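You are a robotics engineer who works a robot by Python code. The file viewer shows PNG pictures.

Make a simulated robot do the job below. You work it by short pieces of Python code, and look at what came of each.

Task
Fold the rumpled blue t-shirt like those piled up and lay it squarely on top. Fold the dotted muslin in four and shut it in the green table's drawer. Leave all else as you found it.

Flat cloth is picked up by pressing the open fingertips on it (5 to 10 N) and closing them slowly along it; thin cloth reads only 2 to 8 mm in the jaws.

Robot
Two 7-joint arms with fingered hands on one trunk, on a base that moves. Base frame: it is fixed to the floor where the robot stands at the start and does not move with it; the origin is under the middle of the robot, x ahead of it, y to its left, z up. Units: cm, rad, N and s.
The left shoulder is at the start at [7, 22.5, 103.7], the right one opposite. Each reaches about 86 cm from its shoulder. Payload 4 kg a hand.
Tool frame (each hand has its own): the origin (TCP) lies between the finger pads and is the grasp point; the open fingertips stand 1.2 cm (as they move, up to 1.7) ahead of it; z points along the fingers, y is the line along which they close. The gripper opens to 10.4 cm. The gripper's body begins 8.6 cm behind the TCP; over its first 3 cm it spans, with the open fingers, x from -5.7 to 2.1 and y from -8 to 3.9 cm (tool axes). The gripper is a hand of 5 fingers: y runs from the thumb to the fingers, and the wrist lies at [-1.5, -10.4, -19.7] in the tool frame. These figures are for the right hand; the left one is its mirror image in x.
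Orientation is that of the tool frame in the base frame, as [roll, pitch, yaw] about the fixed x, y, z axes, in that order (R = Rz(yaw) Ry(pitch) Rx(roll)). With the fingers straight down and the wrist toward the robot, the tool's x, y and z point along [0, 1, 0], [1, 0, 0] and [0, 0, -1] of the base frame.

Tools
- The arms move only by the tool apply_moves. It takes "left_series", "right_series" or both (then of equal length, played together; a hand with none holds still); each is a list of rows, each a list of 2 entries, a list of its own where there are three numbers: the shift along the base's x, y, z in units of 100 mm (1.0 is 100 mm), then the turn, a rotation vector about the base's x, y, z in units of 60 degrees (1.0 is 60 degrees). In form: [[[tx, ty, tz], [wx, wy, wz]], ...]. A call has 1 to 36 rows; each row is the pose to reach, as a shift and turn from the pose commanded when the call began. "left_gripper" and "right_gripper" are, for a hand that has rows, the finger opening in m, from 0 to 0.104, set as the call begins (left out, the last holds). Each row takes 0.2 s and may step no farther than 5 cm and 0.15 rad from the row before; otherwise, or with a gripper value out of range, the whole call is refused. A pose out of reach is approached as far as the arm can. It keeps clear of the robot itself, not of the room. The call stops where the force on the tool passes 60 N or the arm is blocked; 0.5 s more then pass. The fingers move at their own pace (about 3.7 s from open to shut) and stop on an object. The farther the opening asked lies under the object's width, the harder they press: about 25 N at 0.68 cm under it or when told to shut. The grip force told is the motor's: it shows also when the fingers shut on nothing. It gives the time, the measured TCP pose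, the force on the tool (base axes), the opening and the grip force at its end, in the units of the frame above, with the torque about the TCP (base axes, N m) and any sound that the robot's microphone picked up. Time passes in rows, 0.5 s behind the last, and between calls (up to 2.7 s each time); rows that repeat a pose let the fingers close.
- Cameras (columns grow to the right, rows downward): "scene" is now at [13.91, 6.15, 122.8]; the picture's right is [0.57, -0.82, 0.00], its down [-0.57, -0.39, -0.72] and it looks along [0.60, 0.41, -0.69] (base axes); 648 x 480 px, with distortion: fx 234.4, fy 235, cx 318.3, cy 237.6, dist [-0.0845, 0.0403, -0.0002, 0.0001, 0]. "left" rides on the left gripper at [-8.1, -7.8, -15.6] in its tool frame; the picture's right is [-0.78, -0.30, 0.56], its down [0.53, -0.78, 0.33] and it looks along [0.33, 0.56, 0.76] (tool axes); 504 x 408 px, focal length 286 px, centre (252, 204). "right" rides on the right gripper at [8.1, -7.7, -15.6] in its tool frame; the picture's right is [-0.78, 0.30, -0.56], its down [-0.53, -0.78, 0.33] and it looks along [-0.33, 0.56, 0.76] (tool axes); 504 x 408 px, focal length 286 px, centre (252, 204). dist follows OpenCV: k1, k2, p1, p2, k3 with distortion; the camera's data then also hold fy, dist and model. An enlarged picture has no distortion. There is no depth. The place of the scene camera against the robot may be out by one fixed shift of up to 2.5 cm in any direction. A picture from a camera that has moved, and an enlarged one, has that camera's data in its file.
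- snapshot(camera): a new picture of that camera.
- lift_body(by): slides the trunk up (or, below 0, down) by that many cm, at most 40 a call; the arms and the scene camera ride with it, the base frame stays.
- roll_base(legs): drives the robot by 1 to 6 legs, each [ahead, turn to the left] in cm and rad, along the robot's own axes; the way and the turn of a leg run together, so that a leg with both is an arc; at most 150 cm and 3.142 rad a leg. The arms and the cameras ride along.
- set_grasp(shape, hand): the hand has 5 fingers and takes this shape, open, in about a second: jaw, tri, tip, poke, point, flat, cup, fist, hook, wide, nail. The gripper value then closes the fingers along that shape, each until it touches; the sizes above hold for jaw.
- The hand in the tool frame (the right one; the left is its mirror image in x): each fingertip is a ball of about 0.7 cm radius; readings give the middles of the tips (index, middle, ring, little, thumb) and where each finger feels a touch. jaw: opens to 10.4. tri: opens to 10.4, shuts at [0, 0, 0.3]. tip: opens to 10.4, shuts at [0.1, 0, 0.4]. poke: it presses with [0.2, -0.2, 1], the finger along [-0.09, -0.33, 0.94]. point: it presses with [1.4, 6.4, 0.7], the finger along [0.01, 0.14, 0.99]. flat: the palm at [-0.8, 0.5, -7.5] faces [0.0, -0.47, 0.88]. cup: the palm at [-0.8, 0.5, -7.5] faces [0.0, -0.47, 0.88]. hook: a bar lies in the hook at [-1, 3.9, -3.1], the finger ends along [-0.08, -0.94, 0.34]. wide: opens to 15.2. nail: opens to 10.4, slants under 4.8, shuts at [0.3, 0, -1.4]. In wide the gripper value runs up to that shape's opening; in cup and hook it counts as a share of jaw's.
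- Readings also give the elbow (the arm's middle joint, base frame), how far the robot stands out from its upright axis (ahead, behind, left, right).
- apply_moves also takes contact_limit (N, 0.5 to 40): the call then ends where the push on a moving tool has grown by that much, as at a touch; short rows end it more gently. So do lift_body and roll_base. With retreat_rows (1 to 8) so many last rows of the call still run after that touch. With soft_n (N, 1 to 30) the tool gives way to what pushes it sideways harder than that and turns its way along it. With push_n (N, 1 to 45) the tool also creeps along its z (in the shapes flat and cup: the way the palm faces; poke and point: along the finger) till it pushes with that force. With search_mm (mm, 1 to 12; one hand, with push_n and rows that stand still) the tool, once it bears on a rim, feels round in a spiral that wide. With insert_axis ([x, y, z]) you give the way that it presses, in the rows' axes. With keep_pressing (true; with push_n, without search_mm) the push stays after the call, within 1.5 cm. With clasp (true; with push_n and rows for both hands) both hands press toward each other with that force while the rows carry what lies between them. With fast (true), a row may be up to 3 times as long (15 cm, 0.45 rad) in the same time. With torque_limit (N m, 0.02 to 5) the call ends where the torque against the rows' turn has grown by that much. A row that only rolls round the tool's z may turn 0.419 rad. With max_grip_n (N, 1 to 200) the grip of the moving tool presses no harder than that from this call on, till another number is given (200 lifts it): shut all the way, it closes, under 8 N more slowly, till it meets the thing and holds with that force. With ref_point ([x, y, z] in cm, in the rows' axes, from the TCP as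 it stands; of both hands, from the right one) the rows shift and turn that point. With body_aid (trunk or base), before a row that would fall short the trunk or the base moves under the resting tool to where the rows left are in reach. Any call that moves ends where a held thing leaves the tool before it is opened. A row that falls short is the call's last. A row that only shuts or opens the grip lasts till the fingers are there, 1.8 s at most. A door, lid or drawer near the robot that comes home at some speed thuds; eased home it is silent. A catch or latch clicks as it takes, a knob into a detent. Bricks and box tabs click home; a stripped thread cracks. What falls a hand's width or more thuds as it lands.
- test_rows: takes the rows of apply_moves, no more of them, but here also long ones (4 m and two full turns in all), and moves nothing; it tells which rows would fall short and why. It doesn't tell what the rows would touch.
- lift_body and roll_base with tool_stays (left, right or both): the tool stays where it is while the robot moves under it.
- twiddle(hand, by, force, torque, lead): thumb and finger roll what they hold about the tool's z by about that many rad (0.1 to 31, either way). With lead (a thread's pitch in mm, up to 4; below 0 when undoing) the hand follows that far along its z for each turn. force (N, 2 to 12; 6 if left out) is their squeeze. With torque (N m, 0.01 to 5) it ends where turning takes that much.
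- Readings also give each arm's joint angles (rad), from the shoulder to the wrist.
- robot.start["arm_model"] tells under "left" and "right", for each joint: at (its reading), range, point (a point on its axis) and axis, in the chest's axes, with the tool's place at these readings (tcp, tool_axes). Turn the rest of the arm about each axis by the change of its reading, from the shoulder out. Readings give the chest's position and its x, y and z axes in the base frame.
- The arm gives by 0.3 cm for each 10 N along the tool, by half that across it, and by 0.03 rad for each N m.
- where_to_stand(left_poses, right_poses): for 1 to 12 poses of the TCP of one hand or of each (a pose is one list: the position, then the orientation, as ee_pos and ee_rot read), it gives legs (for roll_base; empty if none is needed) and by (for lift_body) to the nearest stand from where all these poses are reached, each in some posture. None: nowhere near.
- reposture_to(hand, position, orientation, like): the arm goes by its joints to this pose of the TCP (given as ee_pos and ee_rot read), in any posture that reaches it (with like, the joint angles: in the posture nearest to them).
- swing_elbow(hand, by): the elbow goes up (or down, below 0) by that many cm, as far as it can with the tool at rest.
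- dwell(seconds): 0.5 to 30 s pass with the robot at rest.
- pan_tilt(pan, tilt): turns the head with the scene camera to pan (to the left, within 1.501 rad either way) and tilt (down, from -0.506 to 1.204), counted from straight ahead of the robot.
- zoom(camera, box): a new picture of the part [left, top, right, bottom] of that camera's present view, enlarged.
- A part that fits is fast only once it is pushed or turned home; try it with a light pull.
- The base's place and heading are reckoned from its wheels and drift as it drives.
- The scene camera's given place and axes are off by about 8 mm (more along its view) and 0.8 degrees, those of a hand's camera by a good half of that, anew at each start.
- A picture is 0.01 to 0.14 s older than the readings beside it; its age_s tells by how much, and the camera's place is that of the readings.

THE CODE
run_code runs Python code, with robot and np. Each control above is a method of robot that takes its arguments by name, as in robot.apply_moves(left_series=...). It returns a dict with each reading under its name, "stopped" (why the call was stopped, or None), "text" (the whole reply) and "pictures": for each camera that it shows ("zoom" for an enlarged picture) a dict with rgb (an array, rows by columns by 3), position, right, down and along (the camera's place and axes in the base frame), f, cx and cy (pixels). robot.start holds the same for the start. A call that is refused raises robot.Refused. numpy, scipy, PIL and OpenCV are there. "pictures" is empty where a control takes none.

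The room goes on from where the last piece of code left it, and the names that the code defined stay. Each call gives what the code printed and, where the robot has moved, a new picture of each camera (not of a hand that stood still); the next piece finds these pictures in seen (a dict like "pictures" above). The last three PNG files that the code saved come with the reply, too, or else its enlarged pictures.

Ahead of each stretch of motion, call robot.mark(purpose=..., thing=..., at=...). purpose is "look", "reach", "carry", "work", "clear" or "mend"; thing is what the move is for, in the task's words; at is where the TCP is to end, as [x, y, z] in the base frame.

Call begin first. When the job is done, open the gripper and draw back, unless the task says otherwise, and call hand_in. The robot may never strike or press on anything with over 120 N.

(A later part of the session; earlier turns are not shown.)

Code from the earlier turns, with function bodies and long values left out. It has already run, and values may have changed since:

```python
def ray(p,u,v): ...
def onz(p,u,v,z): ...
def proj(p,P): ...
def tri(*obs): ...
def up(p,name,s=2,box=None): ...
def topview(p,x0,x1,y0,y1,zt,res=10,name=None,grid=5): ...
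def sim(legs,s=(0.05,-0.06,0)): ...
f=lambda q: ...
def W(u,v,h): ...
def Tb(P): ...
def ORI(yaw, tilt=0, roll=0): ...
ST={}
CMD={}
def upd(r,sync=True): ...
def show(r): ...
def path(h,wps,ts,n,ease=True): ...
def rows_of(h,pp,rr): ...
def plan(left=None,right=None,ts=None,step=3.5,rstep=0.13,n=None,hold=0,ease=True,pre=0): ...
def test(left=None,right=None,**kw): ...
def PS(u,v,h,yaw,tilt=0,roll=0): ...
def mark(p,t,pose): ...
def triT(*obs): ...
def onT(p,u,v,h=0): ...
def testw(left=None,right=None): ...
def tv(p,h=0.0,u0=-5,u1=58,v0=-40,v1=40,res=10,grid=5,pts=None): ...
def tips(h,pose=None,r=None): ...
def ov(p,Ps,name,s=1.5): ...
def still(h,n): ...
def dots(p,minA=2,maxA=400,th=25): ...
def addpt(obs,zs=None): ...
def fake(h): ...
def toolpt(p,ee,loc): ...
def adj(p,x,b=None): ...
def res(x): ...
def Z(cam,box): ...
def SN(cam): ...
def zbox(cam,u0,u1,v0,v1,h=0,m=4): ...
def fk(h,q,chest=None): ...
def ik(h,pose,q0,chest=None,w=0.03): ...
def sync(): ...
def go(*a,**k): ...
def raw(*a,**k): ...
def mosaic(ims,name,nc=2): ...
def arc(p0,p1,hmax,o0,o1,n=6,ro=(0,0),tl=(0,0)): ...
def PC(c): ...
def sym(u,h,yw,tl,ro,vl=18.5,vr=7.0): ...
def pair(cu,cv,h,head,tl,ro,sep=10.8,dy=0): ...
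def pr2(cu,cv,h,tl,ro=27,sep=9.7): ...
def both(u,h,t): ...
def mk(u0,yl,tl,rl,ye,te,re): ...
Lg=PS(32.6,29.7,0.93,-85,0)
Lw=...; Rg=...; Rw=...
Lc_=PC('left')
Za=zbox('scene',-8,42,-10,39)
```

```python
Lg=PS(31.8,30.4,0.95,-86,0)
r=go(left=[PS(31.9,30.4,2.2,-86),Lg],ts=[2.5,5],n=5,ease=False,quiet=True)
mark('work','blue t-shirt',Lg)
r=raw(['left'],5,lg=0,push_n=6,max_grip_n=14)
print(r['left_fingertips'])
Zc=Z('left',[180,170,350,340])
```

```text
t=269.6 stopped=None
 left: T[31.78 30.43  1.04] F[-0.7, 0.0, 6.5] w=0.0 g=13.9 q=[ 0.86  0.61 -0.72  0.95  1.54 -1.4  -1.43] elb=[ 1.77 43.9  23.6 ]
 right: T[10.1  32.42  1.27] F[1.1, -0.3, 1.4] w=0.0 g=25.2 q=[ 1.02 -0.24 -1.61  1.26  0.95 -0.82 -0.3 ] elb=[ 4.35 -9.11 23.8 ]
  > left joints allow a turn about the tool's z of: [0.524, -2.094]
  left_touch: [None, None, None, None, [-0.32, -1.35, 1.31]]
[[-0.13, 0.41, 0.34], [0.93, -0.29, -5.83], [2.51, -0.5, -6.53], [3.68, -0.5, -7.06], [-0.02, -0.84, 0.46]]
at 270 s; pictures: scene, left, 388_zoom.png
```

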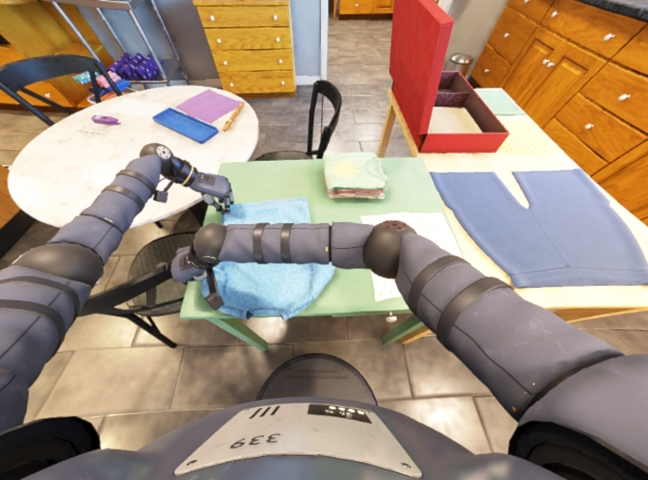

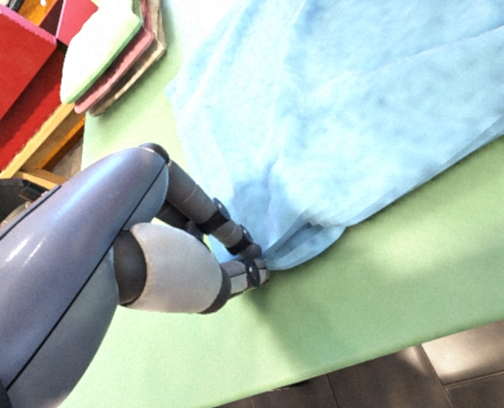

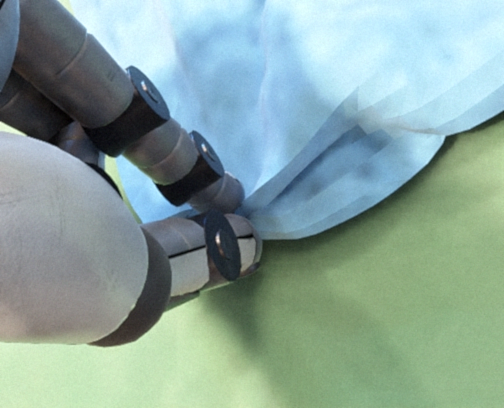

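```python
Ld=PS(35.3,29.6,2.4,-88,0); Rd=PS(7.2,34.6,3.2,88,12,-12)
mark('work','blue t-shirt',Rd)
r=go(left=[Ld],right=[Rd],step=1.2)
Za=zbox('scene',-8,42,-10,39)
tv(Za,0.8,-8,42,-12,40,15).save('a.png')
```

```text
t=271.1 stopped=None
 left: T[35.29 29.58  2.3 ] F[1.3, 0.4, 0.9] w=0.0 g=14.2 q=[ 1.02  0.48 -0.75  0.66  1.51 -1.46 -1.56] elb=[ 5.76 39.99 26.1 ]
 right: T[ 7.32 34.53  3.15] F[1.0, -1.1, 1.5] w=0.0 g=24.4 q=[ 0.87 -0.19 -1.54  1.43  0.61 -0.78  0.06] elb=[  1.91 -10.58  19.9 ]
  > left joints allow a turn about the tool's z of: [0.175, -2.443]
  > right joints allow a turn about the tool's z of: [0.349, -0.698]
at 271 s; pictures: scene, right, left, a.png
```

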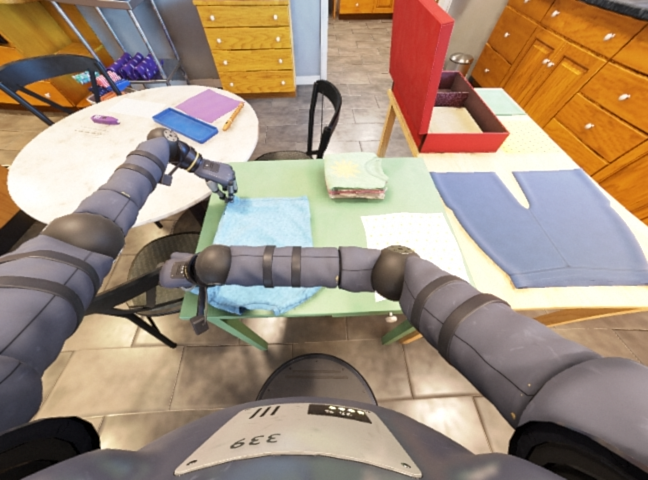

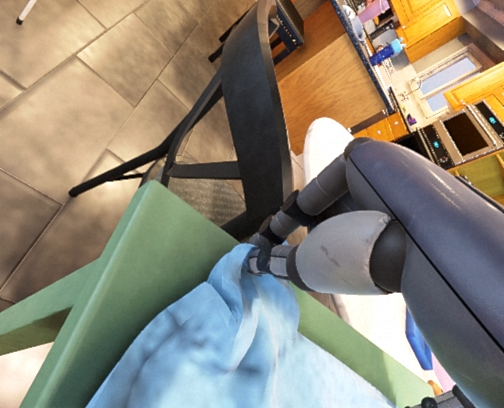

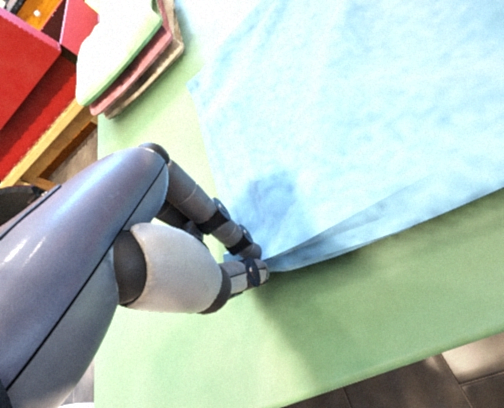

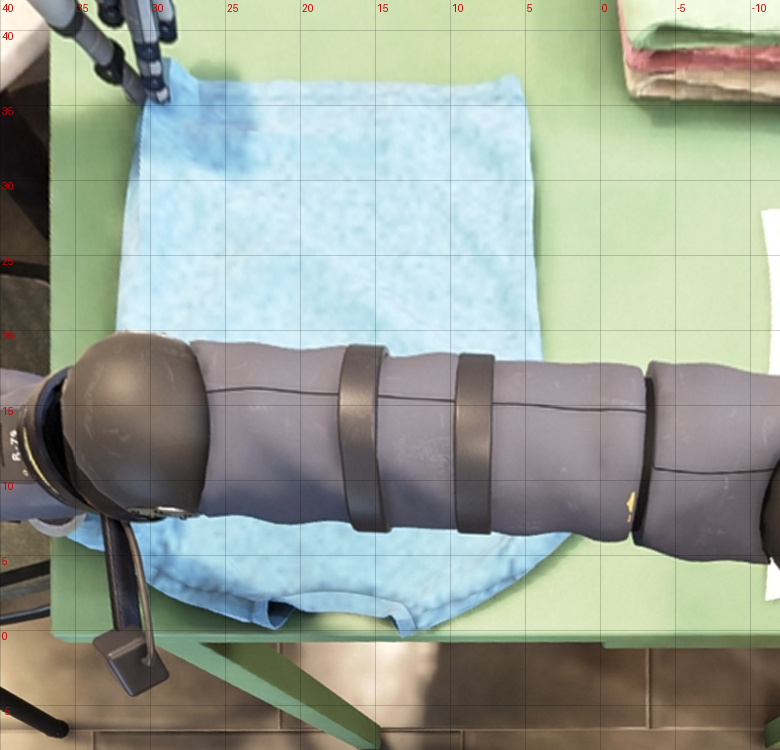

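```python
Lw=arc((35.3,29.6,2.3),(35.3,24.9,2.5),4.6,-88,-90)
Rw=arc((7.3,34.5,3.15),(7.6,17.9,2.7),9.6,88,92,ro=(-12,0),tl=(12,0))
mark('work','blue t-shirt',Rw[-1])
r=go(left=Lw,right=Rw,ts=[1,2,3,4,5,6],step=2.2)
Za=zbox('scene',-8,42,-10,39)
tv(Za,1.0,-8,42,-12,40,15).save('a.png')
```

```text
t=274.7 stopped=None
 left: T[35.34 24.92  2.47] F[0.7, -1.8, 0.7] w=0.0 g=13.6 q=[ 1.    0.43 -0.76  0.74  1.48 -1.43 -1.48] elb=[ 5.94 38.45 25.4 ]
 right: T[ 7.55 17.99  2.64] F[1.3, 0.9, 1.4] w=0.0 g=24.9 q=[ 1.02  0.19 -1.55  1.71  1.13 -0.92 -0.16] elb=[  5.05 -23.16  23.6 ]
  > left joints allow a turn about the tool's z of: [0.175, -3.665]
  > right joints allow a turn about the tool's z of: [1.745, -1.745]
at 275 s; pictures: scene, right, left, a.png
```

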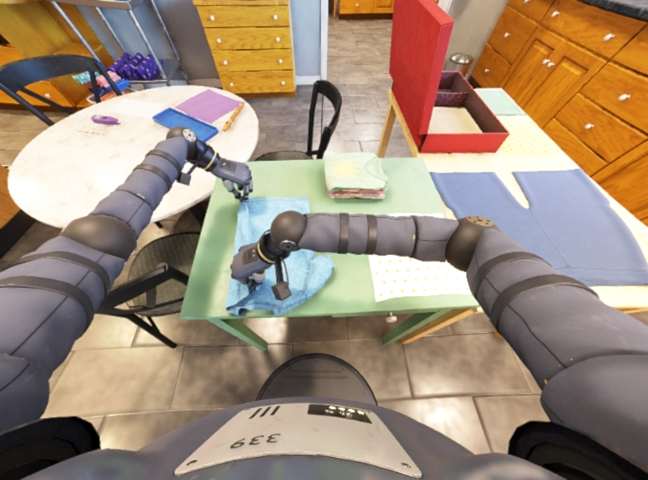

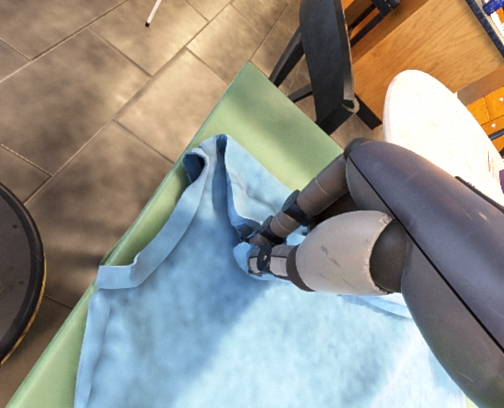

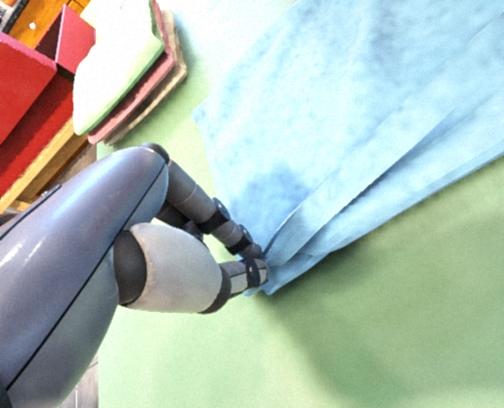

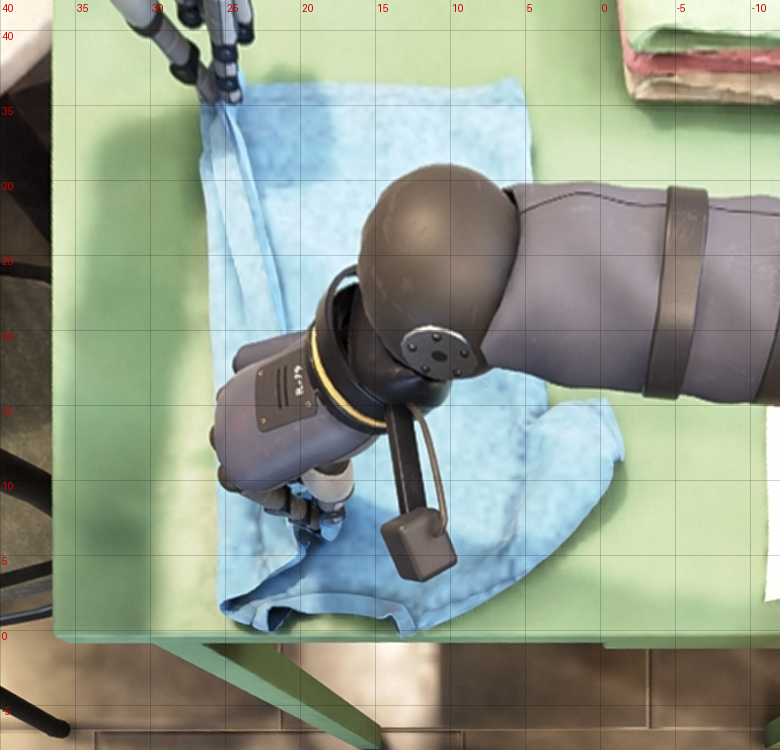

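```python
Lw=[PS(35.0,23.8,2.35,-90),PS(33,20.5,2.2,-90),PS(31.5,17.8,2.4,-90),PS(30,18,8,-88)]
Rw=[PS(7.6,16.6,2.8,92),PS(7.6,13.5,2.7,92),PS(7.6,11,2.9,92),PS(9,6,9,92)]
mark('work','blue t-shirt',Lw[2])
r=go(left=Lw,right=Rw,lg=2.6,rg=2.6,ts=[4,7.5,10.5,14],n=14,ease=False)
Za=zbox('scene',-8,42,-10,39)
tv(Za,1.0,-8,42,-12,40,15).save('a.png')
```

```text
t=278.5 stopped=None
 left: T[29.99 17.96  8.01] F[2.0, 0.0, 0.3] w=2.77 g=0.0 q=[ 0.9   0.53 -0.78  1.28  1.46 -1.41 -1.04] elb=[ 3.36 41.55 23.6 ]
 right: T[9.   5.98 9.05] F[1.6, -0.2, -1.0] w=2.79 g=0.0 q=[ 1.13  0.55 -1.47  2.    1.35 -0.98 -0.27] elb=[  3.12 -34.5   28.5 ]
  > left joints allow a turn about the tool's z of: [1.92, -2.443]
  > right joints allow a turn about the tool's z of: [1.745, -3.142]
at 279 s; pictures: scene, right, left, a.png
```

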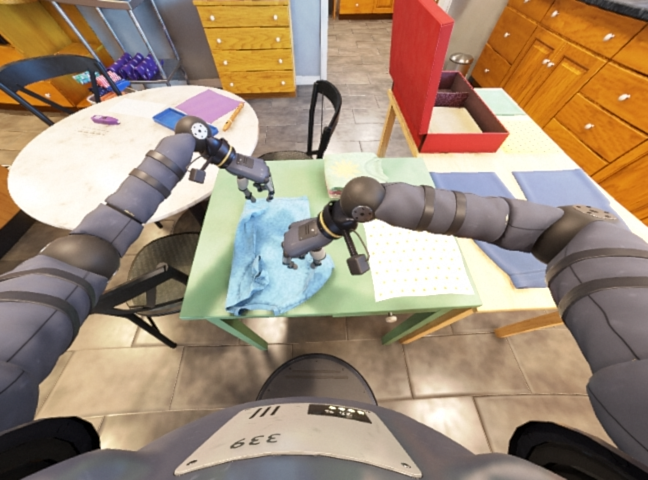

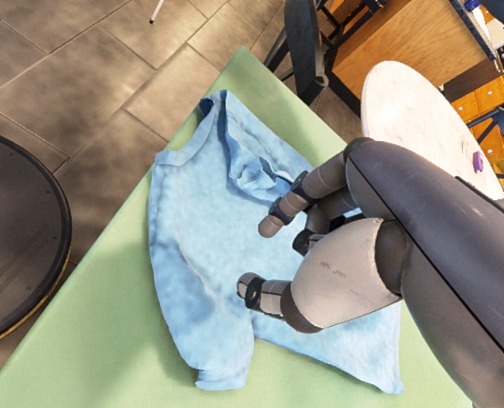

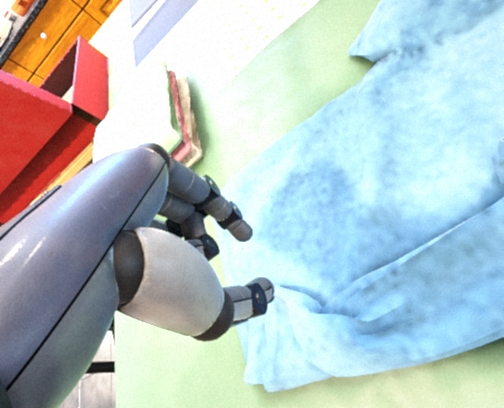

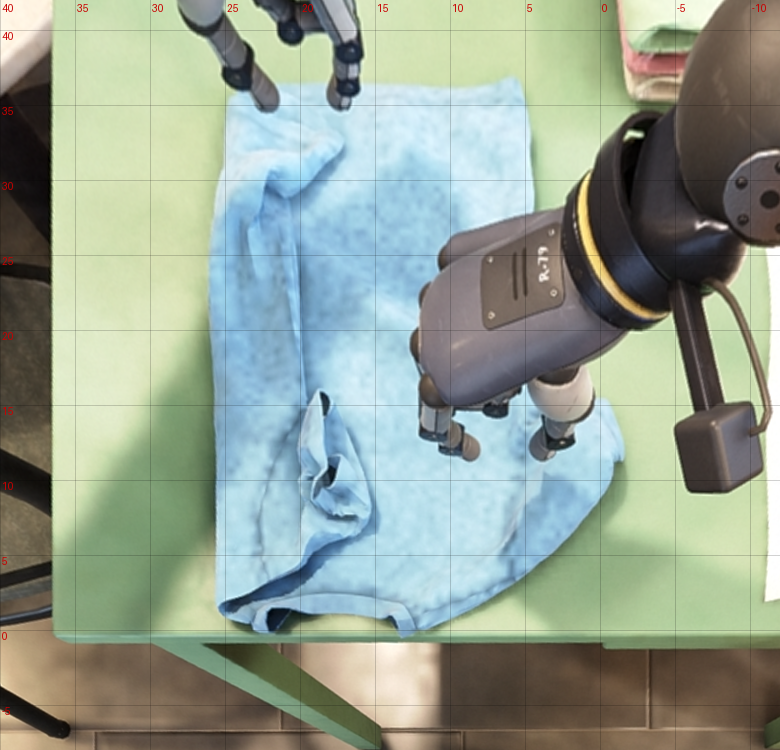

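```python
Zs=zbox('scene',0,20,10,28,1.5); Zt=zbox('scene',25,39,13,28,1.5); Zb=Z('right',[180,80,330,220])
```

```text
at 279 s; pictures: 406_zoom.png, 408_zoom.png, 409_zoom.png
```

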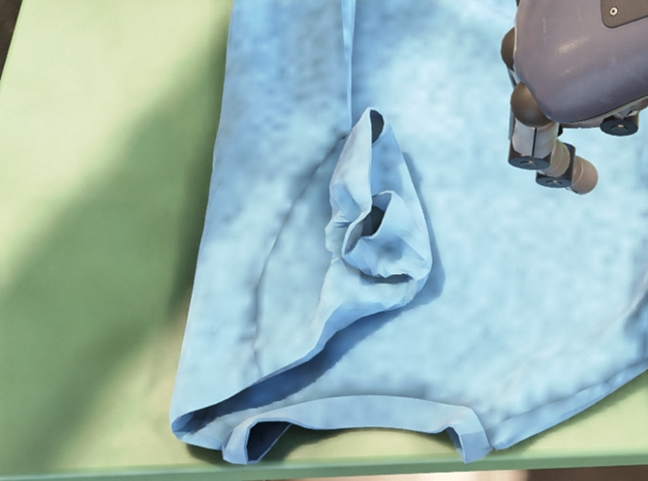

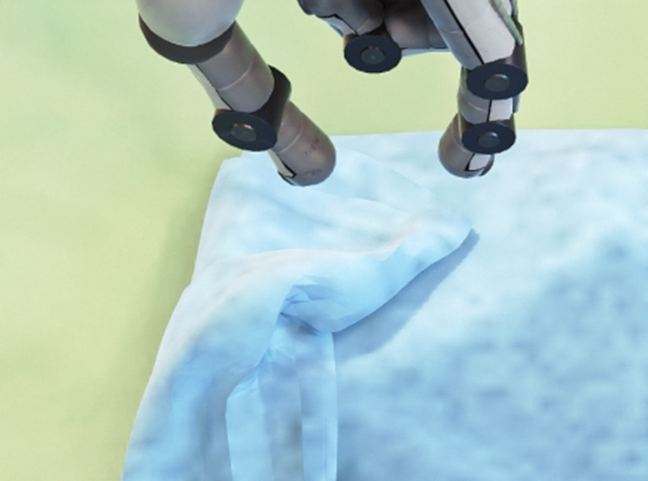

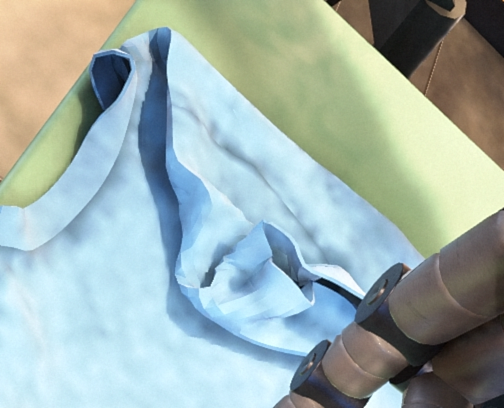

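```python
print('cuff a',triT((Zs,345,258),(Zb,263,222)),'cuff b',triT((Zs,390,193),(Zb,313,300)),'cuff c',triT((Zs,422,281),(Zb,200,289)))
for h in(2,3,4): print(h,onT(Zs,345,258,h),onT(Zs,390,193,h),onT(Zs,372,108,h),onT(Zt,470,228,h),onT(Zt,335,332,h))
Zc=Z('left',[235,240,400,400])
```

```text
cuff a (array([ 7.81, 18.43,  3.4 ]), [0.27, 0.27]) cuff b (array([10.63, 16.7 ,  3.67]), [0.28, 0.28]) cuff c (array([ 7.25, 15.43,  1.87]), [0.27, 0.27])
2 [ 8.09 18.78  2.  ] [11.09 17.1   2.  ] [15.42 18.32  2.  ] [31.71 16.79  2.  ] [28.06 20.33  2.  ]
3 [ 7.68 18.5   3.  ] [10.63 16.86  3.  ] [14.88 18.05  3.  ] [30.88 16.55  3.  ] [27.29 20.03  3.  ]
4 [ 7.27 18.23  4.  ] [10.17 16.61  4.  ] [14.34 17.78  4.  ] [30.04 16.31  4.  ] [26.52 19.72  4.  ]
at 279 s; pictures: 410_zoom.png
```

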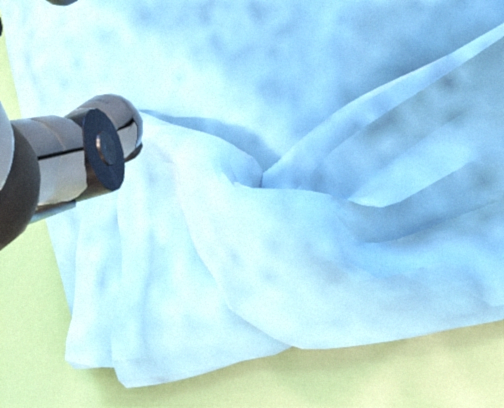

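```python
Lg=PS(31.5,18.1,1.8,-88,0); Rg=PS(9.2,17.8,3.1,92,0)
mark('mend','blue t-shirt',Rg)
r=go(left=[PS(31.2,18.1,5.5,-88),Lg],right=[PS(9.2,16.5,8,92),Rg],lg=3.0,rg=3.2,step=2.2,quiet=True)
r=raw(['left','right'],3,lg=0,rg=0,max_grip_n=14)
r=go(left=[PS(33.5,19,2.6,-88),PS(35.3,20.1,2.2,-88)],right=[PS(9.2,15.8,3.6,92,4),PS(9.0,13.5,2.4,92,10)],step=1.3)
Za=zbox('scene',-8,42,-10,39)
tv(Za,1.0,-8,42,-12,40,15).save('a.png')
```

```text
t=284.1 stopped=None
 left: T[31.52 18.07  1.82] F[1.0, -0.7, 1.6] w=0.0 g=14.3 q=[ 0.86  0.46 -0.79  1.09  1.43 -1.32 -1.19] elb=[ 3.35 39.42 22.1 ]
 right: T[ 9.19 17.82  3.09] F[-0.2, 0.3, 1.4] w=0.0 g=14.1 q=[ 1.06  0.18 -1.56  1.67  1.18 -0.91 -0.2 ] elb=[  5.77 -23.06  24.7 ]
  > left joints allow a turn about the tool's z of: [0.873, -2.443]
  > right joints allow a turn about the tool's z of: [1.92, -1.745]
t=285.6 stopped=None
 left: T[35.25 20.13  2.22] F[-0.4, -1.5, -0.3] w=0.0 g=2.7 q=[ 0.98  0.38 -0.78  0.79  1.45 -1.38 -1.37] elb=[ 6.11 36.81 24.5 ]
 right: T[ 9.   13.44  2.43] F[-0.5, -1.6, 1.2] w=0.0 g=13.8 q=[ 0.97  0.4  -1.52  1.78  1.27 -0.72 -0.39] elb=[  2.46 -29.96  23.  ]
  > left joints allow a turn about the tool's z of: [0.349, -3.491]
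  > right joints allow a turn about the tool's z of: [2.094, -2.967]
at 286 s; pictures: scene, right, left, a.png
```

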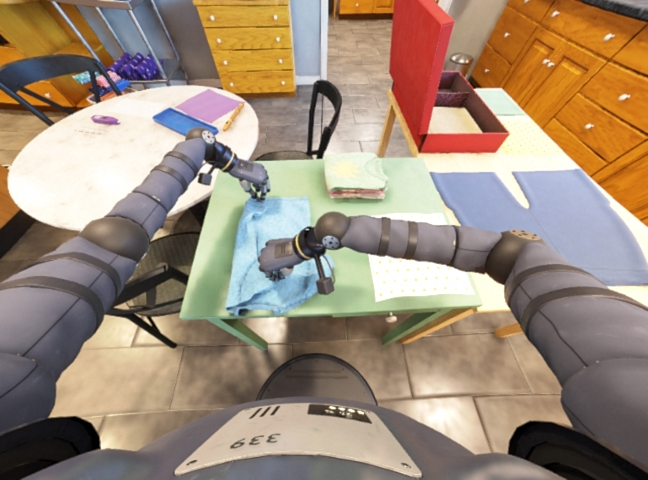

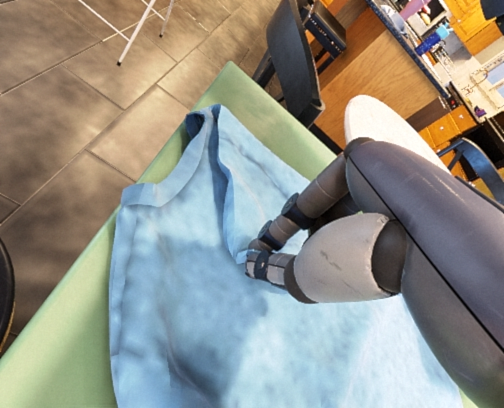

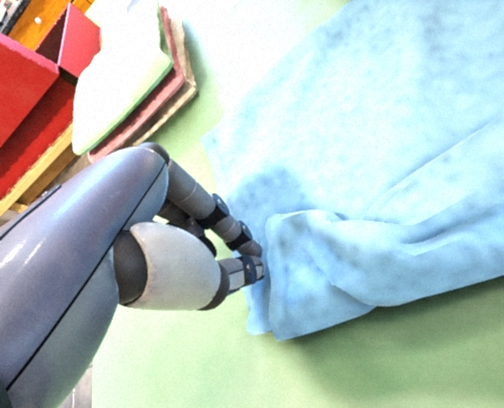

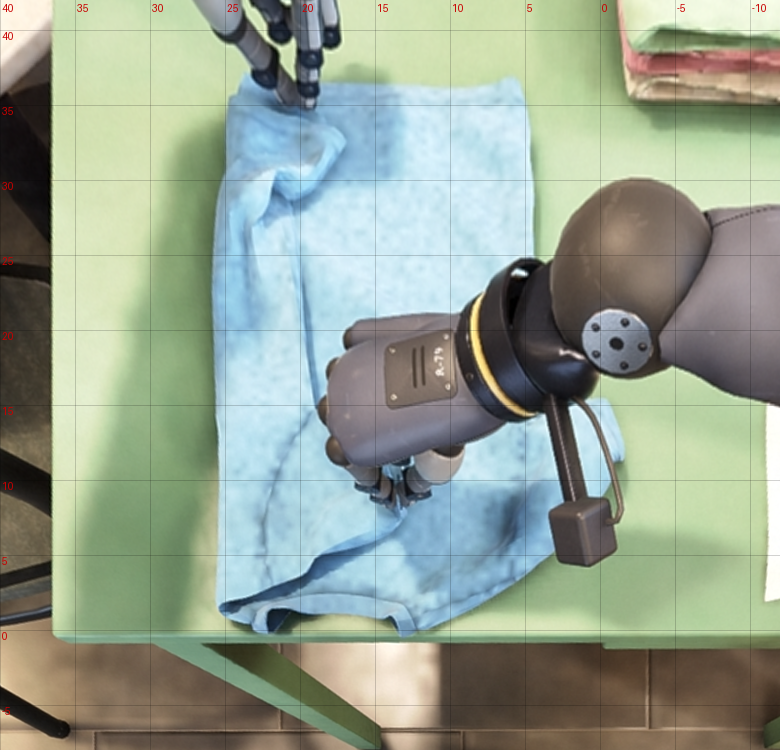

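```python
Lg=PS(31.4,19.2,1.55,-88,0); Rh=PS(33.5,3.5,6,88,0)
mark('mend','blue t-shirt',Lg)
r=go(left=[PS(35,20,3.6,-88),PS(33,19.5,5,-88),PS(31.5,19.2,3.8,-88),Lg],right=[PS(9,12.3,3,92,8),PS(10,9.5,7.5,92,4),PS(22,3,9,90),Rh],lg=3.4,rg=3.2,ts=[4,7,11,15],n=15,ease=False,quiet=True)
r=raw(['left'],3,lg=0,max_grip_n=18)
r=go(left=[PS(33.4,19.9,2.4,-88),PS(35.2,20.8,2.1,-88)],step=1.1)
Za=zbox('scene',-8,42,-10,39)
tv(Za,1.0,-8,42,-12,40,15).save('a.png')
```

```text
t=292.9 stopped=None
 left: T[31.44 19.28  1.5 ] F[0.7, 0.5, 0.1] w=0.0 g=17.8 q=[ 0.86  0.47 -0.77  1.08  1.43 -1.34 -1.22] elb=[ 3.11 39.86 21.9 ]
 right: T[33.5   3.55  5.92] F[1.0, -1.4, 0.2] w=3.23 g=0.1 q=[ 1.22  0.16 -1.32  0.82  1.76 -1.12 -1.1 ] elb=[  8.06 -22.58  29.7 ]
  > left joints allow a turn about the tool's z of: [0.873, -3.84]
t=294.3 stopped=None
 left: T[35.25 20.75  2.14] F[-0.3, -0.4, 1.1] w=0.0 g=17.7 q=[ 0.97  0.39 -0.76  0.81  1.44 -1.38 -1.37] elb=[ 5.87 37.24 24.2 ]
 right: T[33.52  3.57  5.9 ] F[1.1, -1.7, 0.2] w=3.23 g=0.0 q=[ 1.22  0.16 -1.32  0.82  1.76 -1.12 -1.1 ] elb=[  8.08 -22.48  29.7 ]
  > left joints allow a turn about the tool's z of: [0.349, -3.491]
at 294 s; pictures: scene, right, left, a.png
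```

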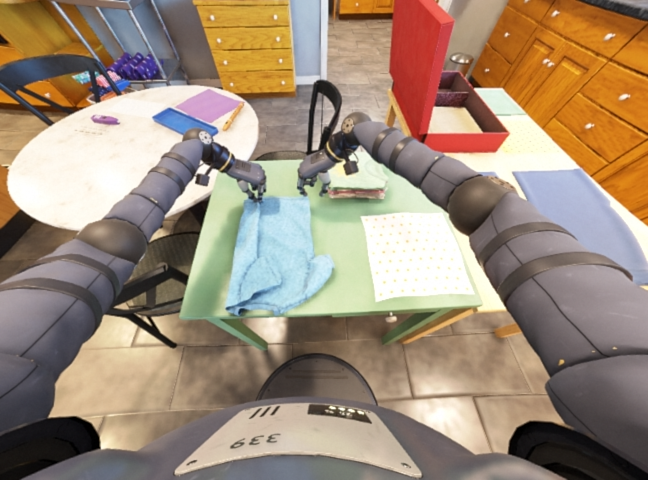

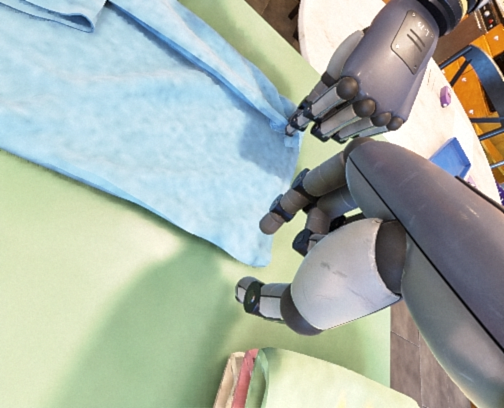

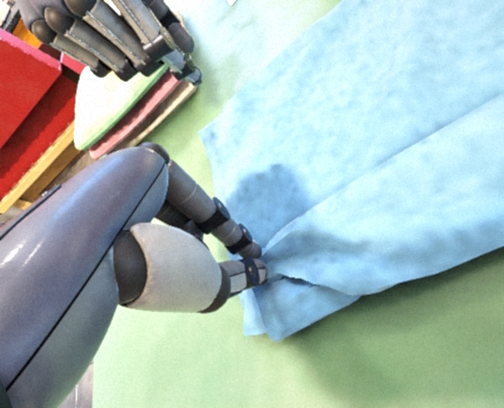

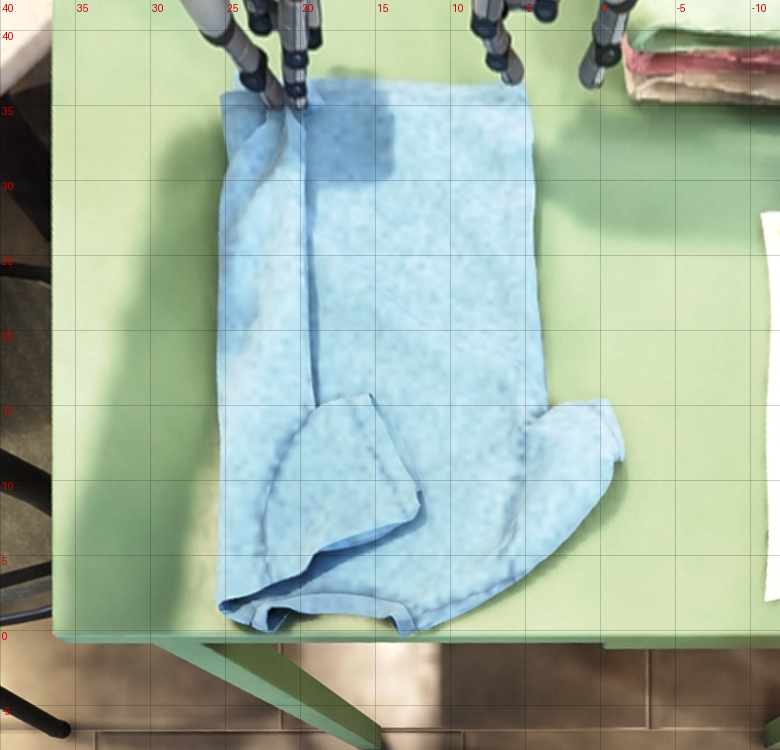

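```python
Lh=PS(11.5,0.3,5.5,-90,0); Rh=PS(34.2,5.9,4.5,88,0)
Lw=[PS(35.2,20.2,2.8,-88),PS(34,20,7.5,-88),PS(21,17,10,-88),PS(12.5,9,9,-89),Lh]
Rw=[CMD['right'],PS(33.6,3.8,5.8,88),PS(33.8,4.5,5.5,88),PS(34,5.3,5,88),Rh]
mark('reach','blue t-shirt',Lh)
r=go(left=Lw,right=Rw,lg=2.9,rg=2.7,ts=[4,6.5,11,15,19],n=19,ease=False)
Lc_,Rc_=PC('left'),PC('right')
mosaic([tv(Lc_,1.3,3,18,-6,9,30,grid=1),tv(Rc_,0.8,25,40,-2,13,30,grid=1)],'b.png')
print([Tb(x) for x in tips('left')[[0,4]]],[Tb(x) for x in tips('right')[[0,4]]])
```

```text
t=298.6 stopped=None
 left: T[11.47  0.28  5.44] F[1.8, -0.6, 0.9] w=2.92 g=0.1 q=[ 0.68  0.4  -0.99  1.89  1.06 -1.3  -0.4 ] elb=[-0.37 37.43 17.  ]
 right: T[34.18  5.9   4.48] F[1.2, -0.9, 0.8] w=2.52 g=0.0 q=[ 1.21  0.06 -1.31  0.67  1.76 -1.11 -1.17] elb=[  8.27 -19.07  29.4 ]
  > left joints allow a turn about the tool's z of: [1.745, -1.92]
  > right joints allow a turn about the tool's z of: [2.618, -0.175]
[array([11.52, -1.92,  5.01]), array([11.42,  2.5 ,  5.2 ])] [array([34.24,  7.85,  4.15]), array([34.11,  3.7 ,  4.18])]
at 299 s; pictures: scene, right, left, b.png
```

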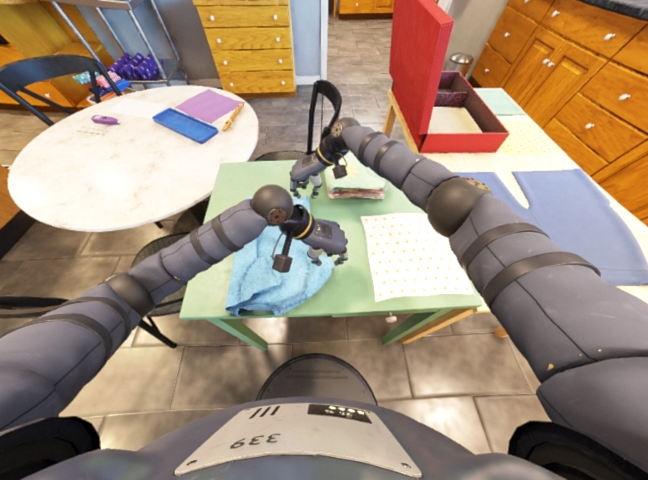

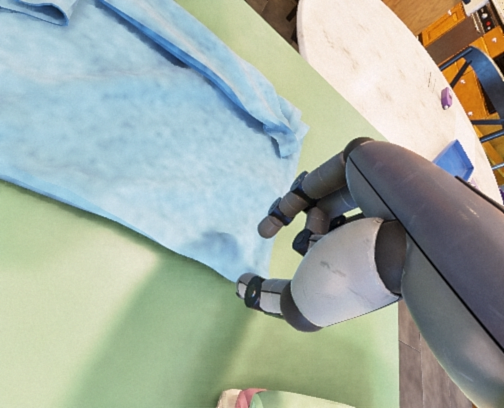

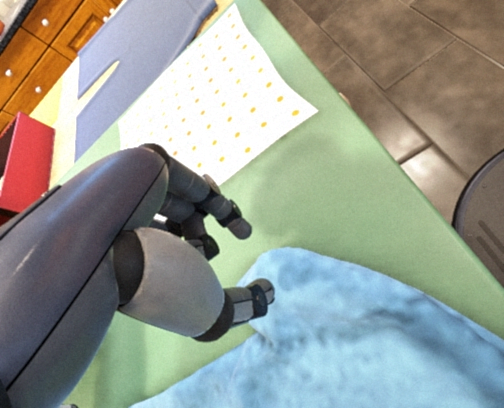

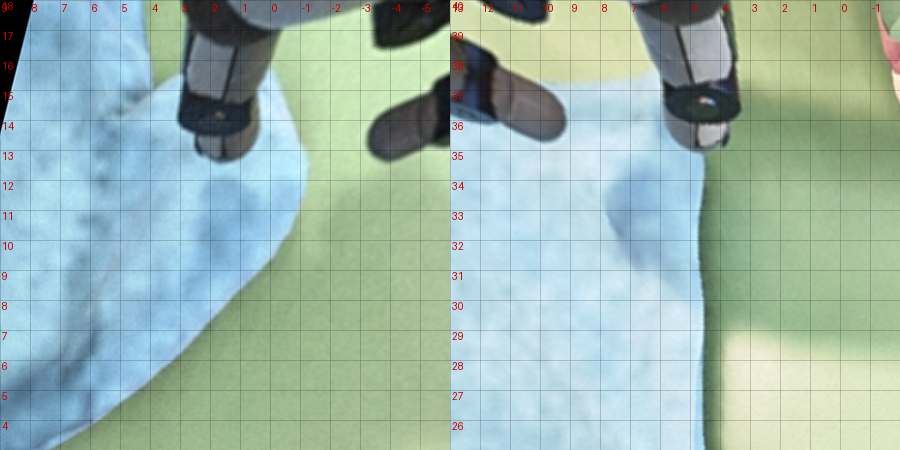

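```python
Lg=PS(12.0,0.15,0.97,-90,0); Rg=PS(34.6,6.0,0.97,88,0)
mark('reach','blue t-shirt',Rg)
r=go(left=[PS(12,0.15,2.4,-90),Lg],right=[PS(34.55,6,2.2,88),Rg],ts=[2.5,5],n=5,ease=False,quiet=True)
mark('work','blue t-shirt',Rg)
r=raw(['left','right'],4,lg=0,rg=0,push_n=6,max_grip_n=18)
print(r['left_fingertips'],r['right_fingertips'])
Zb=Z('right',[170,170,340,340]); Zc=Z('left',[180,170,350,340])
Za=zbox('scene',-8,42,-10,39)
tv(Za,1.0,-8,42,-12,40,15).save('a.png'); up(Zb,'b.png',1); up(Zc,'c.png',1)
```

```text
t=302.9 stopped=None
 left: T[11.94  0.19  1.42] F[-0.5, 0.0, 4.5] w=0.0 g=17.8 q=[ 0.62  0.39 -1.02  1.8   1.04 -1.2  -0.5 ] elb=[-1.59 37.41 16.  ]
 right: T[34.54  6.14  1.1 ] F[-1.0, -1.6, 7.3] w=0.0 g=18.3 q=[ 1.18 -0.06 -1.27  0.42  1.77 -1.11 -1.33] elb=[  7.9  -15.28  28.7 ]
  > left joints allow a turn about the tool's z of: [1.571, -1.92]
  > right joints allow a turn about the tool's z of: [2.443, 0.0]
[[-0.17, 0.37, 0.35], [0.83, -0.2, -5.83], [2.44, -0.46, -6.45], [3.68, -0.62, -6.94], [0.08, -0.98, 0.4]] [[0.17, 0.36, 0.37], [-0.96, -0.31, -5.78], [-2.43, -0.61, -6.43], [-3.72, -0.55, -6.95], [-0.19, -0.4, 0.45]]
at 303 s; pictures: scene, right, left, a.png, b.png, c.png
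```

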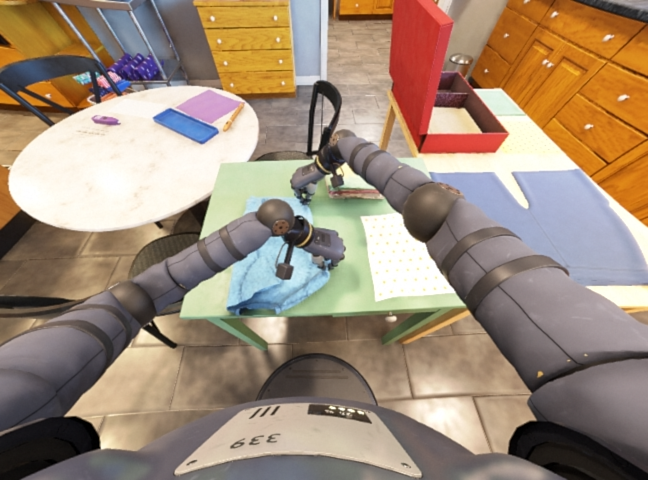

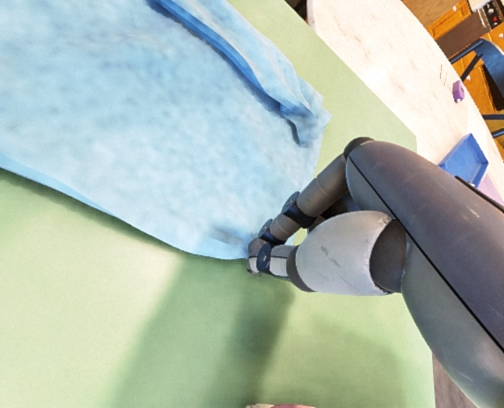

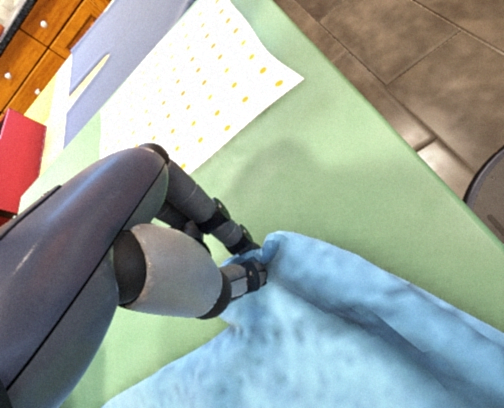

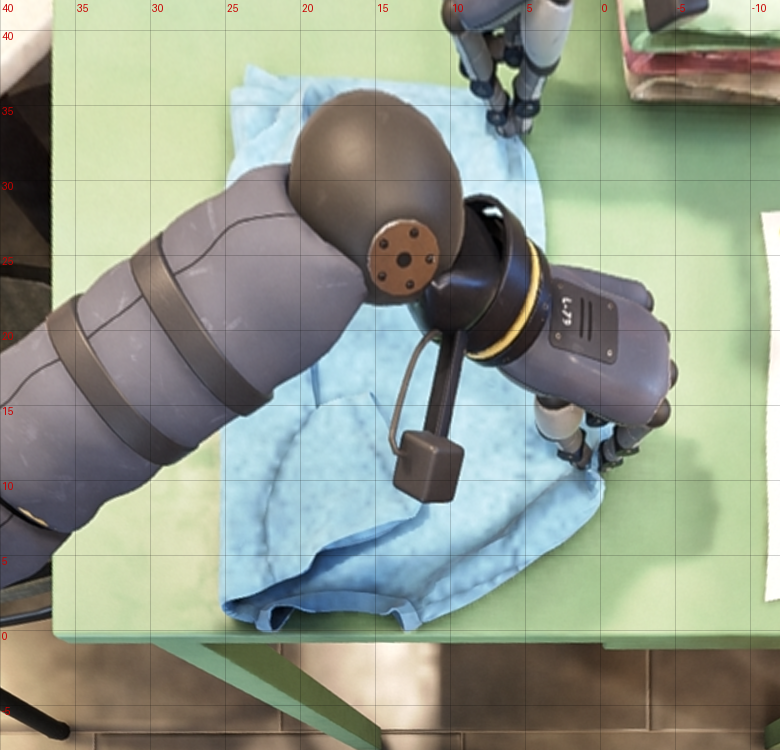

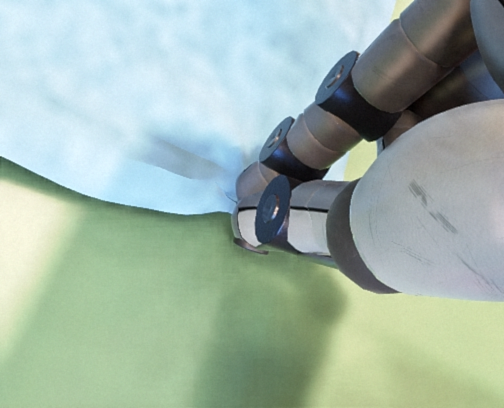

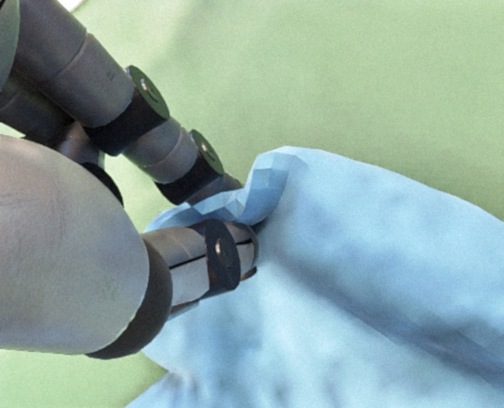

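```python
import inspect
print(ST.keys() if hasattr(ST,'keys') else ST)
print(CMD)
ps=PC('scene'); pl=PC('left'); pr=PC('right')
from PIL import Image
Image.fromarray(ps['rgb']).resize((1296,960)).save('s.png')
Image.fromarray(pl['rgb']).resize((1008,816)).save('l.png')
Image.fromarray(pr['rgb']).resize((1008,816)).save('r.png')
```

```text
dict_keys(['stopped', 'time_s', 'left_ee_pos', 'left_ee_rot', 'left_ft_force', 'left_torque', 'left_width', 'left_grasp_force', 'left_shape', 'left_fingertips', 'left_joint angles', 'left_elbow', 'right_ee_pos', 'right_ee_rot', 'right_ft_force', 'right_torque', 'right_width', 'right_grasp_force', 'right_shape', 'right_fingertips', 'right_joint angles', 'right_elbow', 'trunk travel left (down, up)', 'robot x, y, heading', 'stands out', 'chest position', 'chest axes', 'head pan, tilt', 'left hand out of reach, approached as far as the arm can', "left joints allow a turn about the tool's z of", "right joints allow a turn about the tool's z of", 'left_mean force', 'right_mean force', 'right_touch', 'left_touch'])
{'left': (array([67.69, 52.19, 85.48]), Rotation.from_matrix(array([[ 0.99,  0.14,  0.01],
                            [ 0.14, -0.99, -0.  ],
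                            [ 0.  ,  0.01, -1.  ]]))), 'right': (array([89.21, 61.3 , 85.08]), Rotation.from_matrix(array([[-0.99, -0.11, -0.  ],
                            [-0.11,  0.99,  0.  ],
                            [ 0.  ,  0.  , -1.  ]])))}
at 303 s; pictures: s.png, l.png, r.png
```

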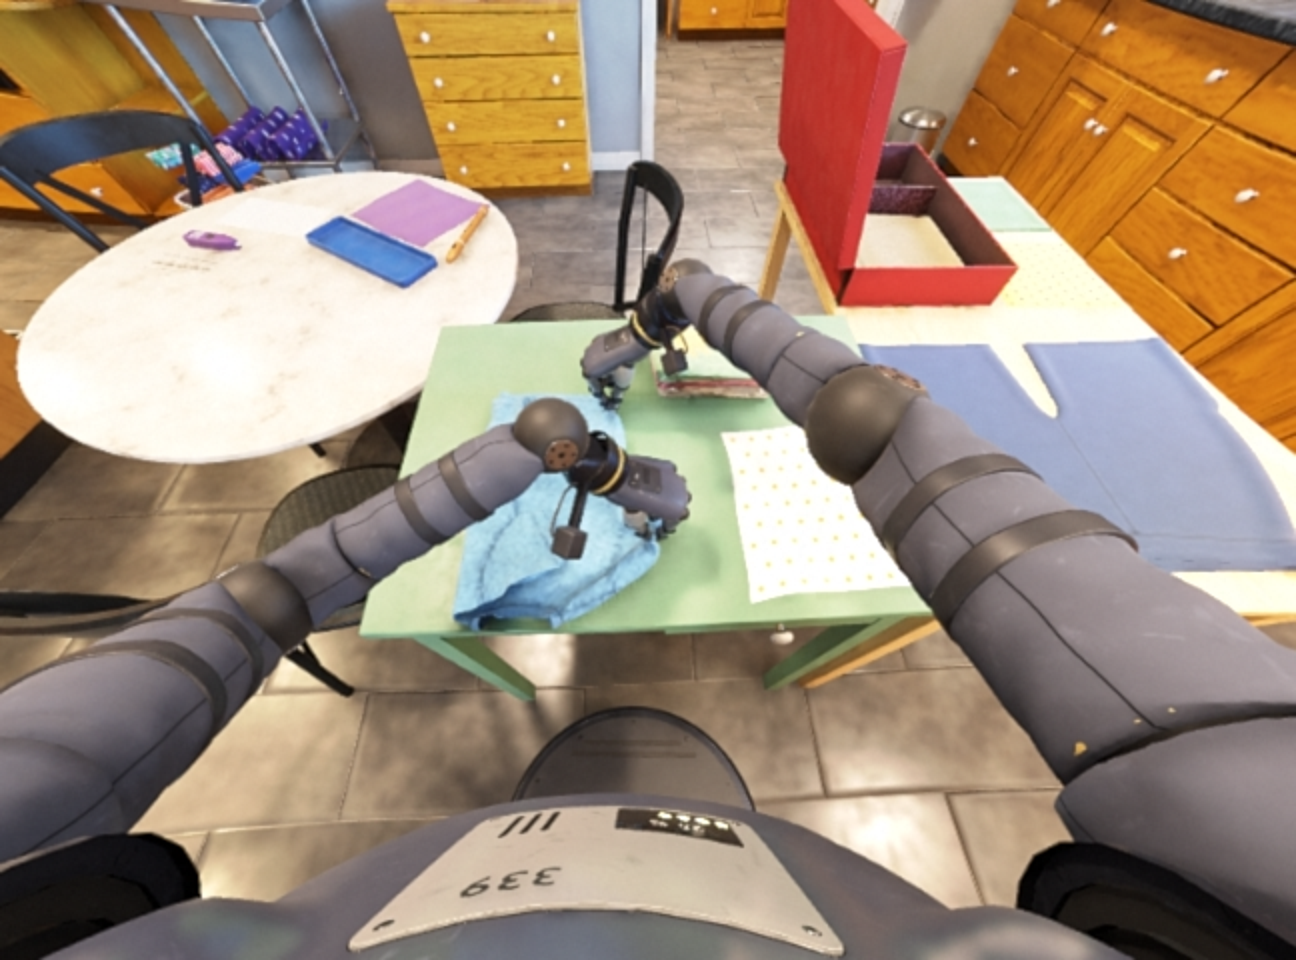

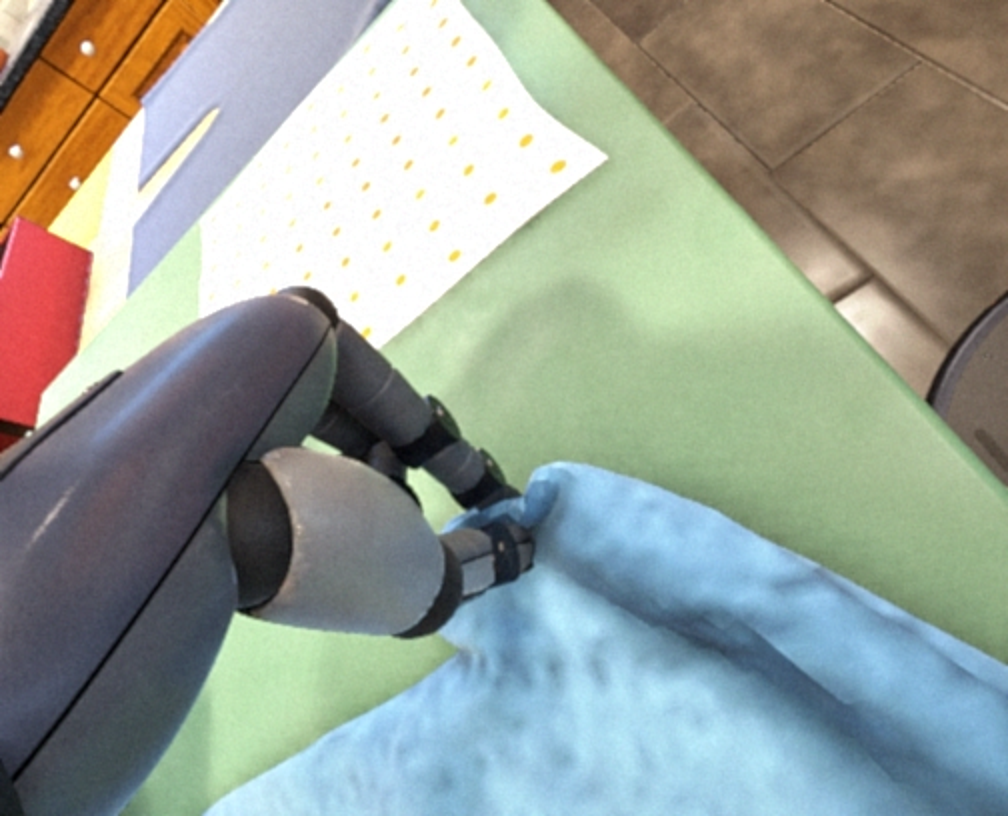

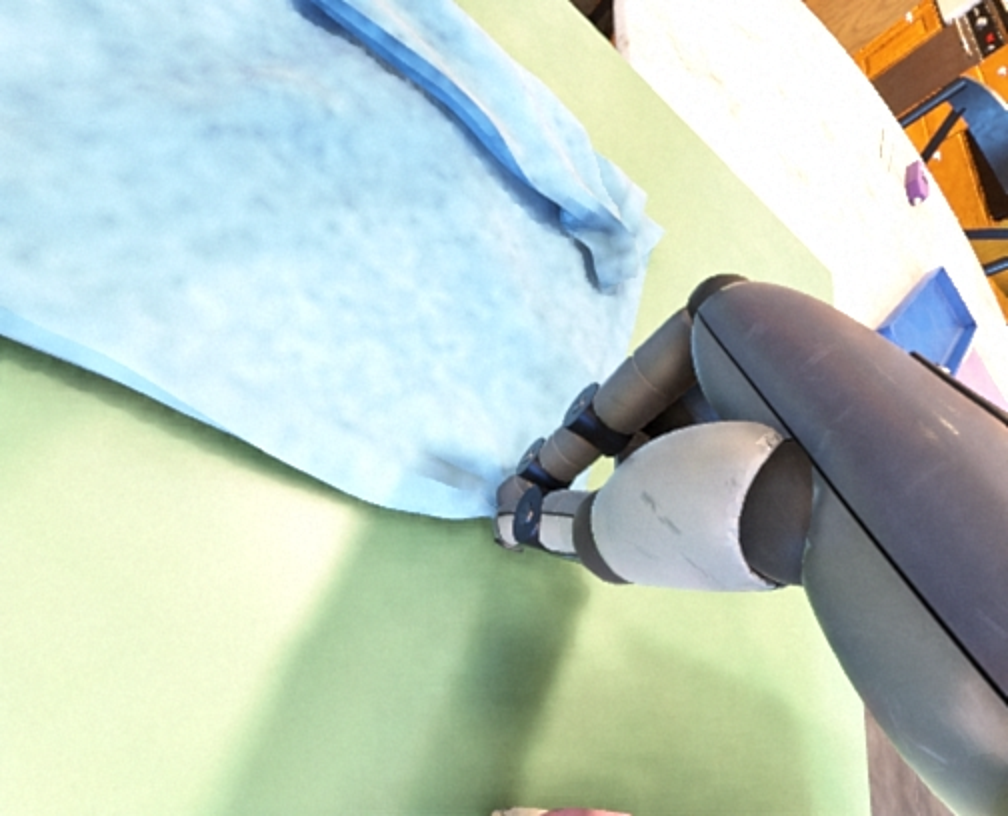

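```python
pl1=PS(9.5,-1.8,3.2,-90); pr1=PS(34.5,6.1,3.0,88)
mark('work','blue t-shirt: fold the right side over',pl1)
r=go(left=[pl1],right=[pr1])
pl=PC('left'); pr=PC('right')
Image.fromarray(pl['rgb']).resize((1008,816)).save('l.png')
Image.fromarray(pr['rgb']).resize((1008,816)).save('r.png')
z=zbox('scene',-4,42,-8,32)
Image.fromarray(z['rgb']).save('s.png') if isinstance(z,dict) else print(z)
```

```text
t=303.8 stopped=None
 left: T[ 9.57 -1.82  3.23] F[2.1, 0.7, -0.3] w=0.0 g=17.6 q=[ 0.62  0.36 -1.04  1.88  0.98 -1.25 -0.38] elb=[-1.46 36.18 15.6 ]
 right: T[34.52  5.92  2.86] F[0.4, -0.5, -0.6] w=0.0 g=17.6 q=[ 1.19  0.   -1.28  0.55  1.74 -1.12 -1.24] elb=[  8.13 -17.23  28.9 ]
  > left joints allow a turn about the tool's z of: [1.571, -1.92]
  > right joints allow a turn about the tool's z of: [2.443, 0.0]
at 304 s; pictures: scene, right, left, l.png, r.png, s.png
```

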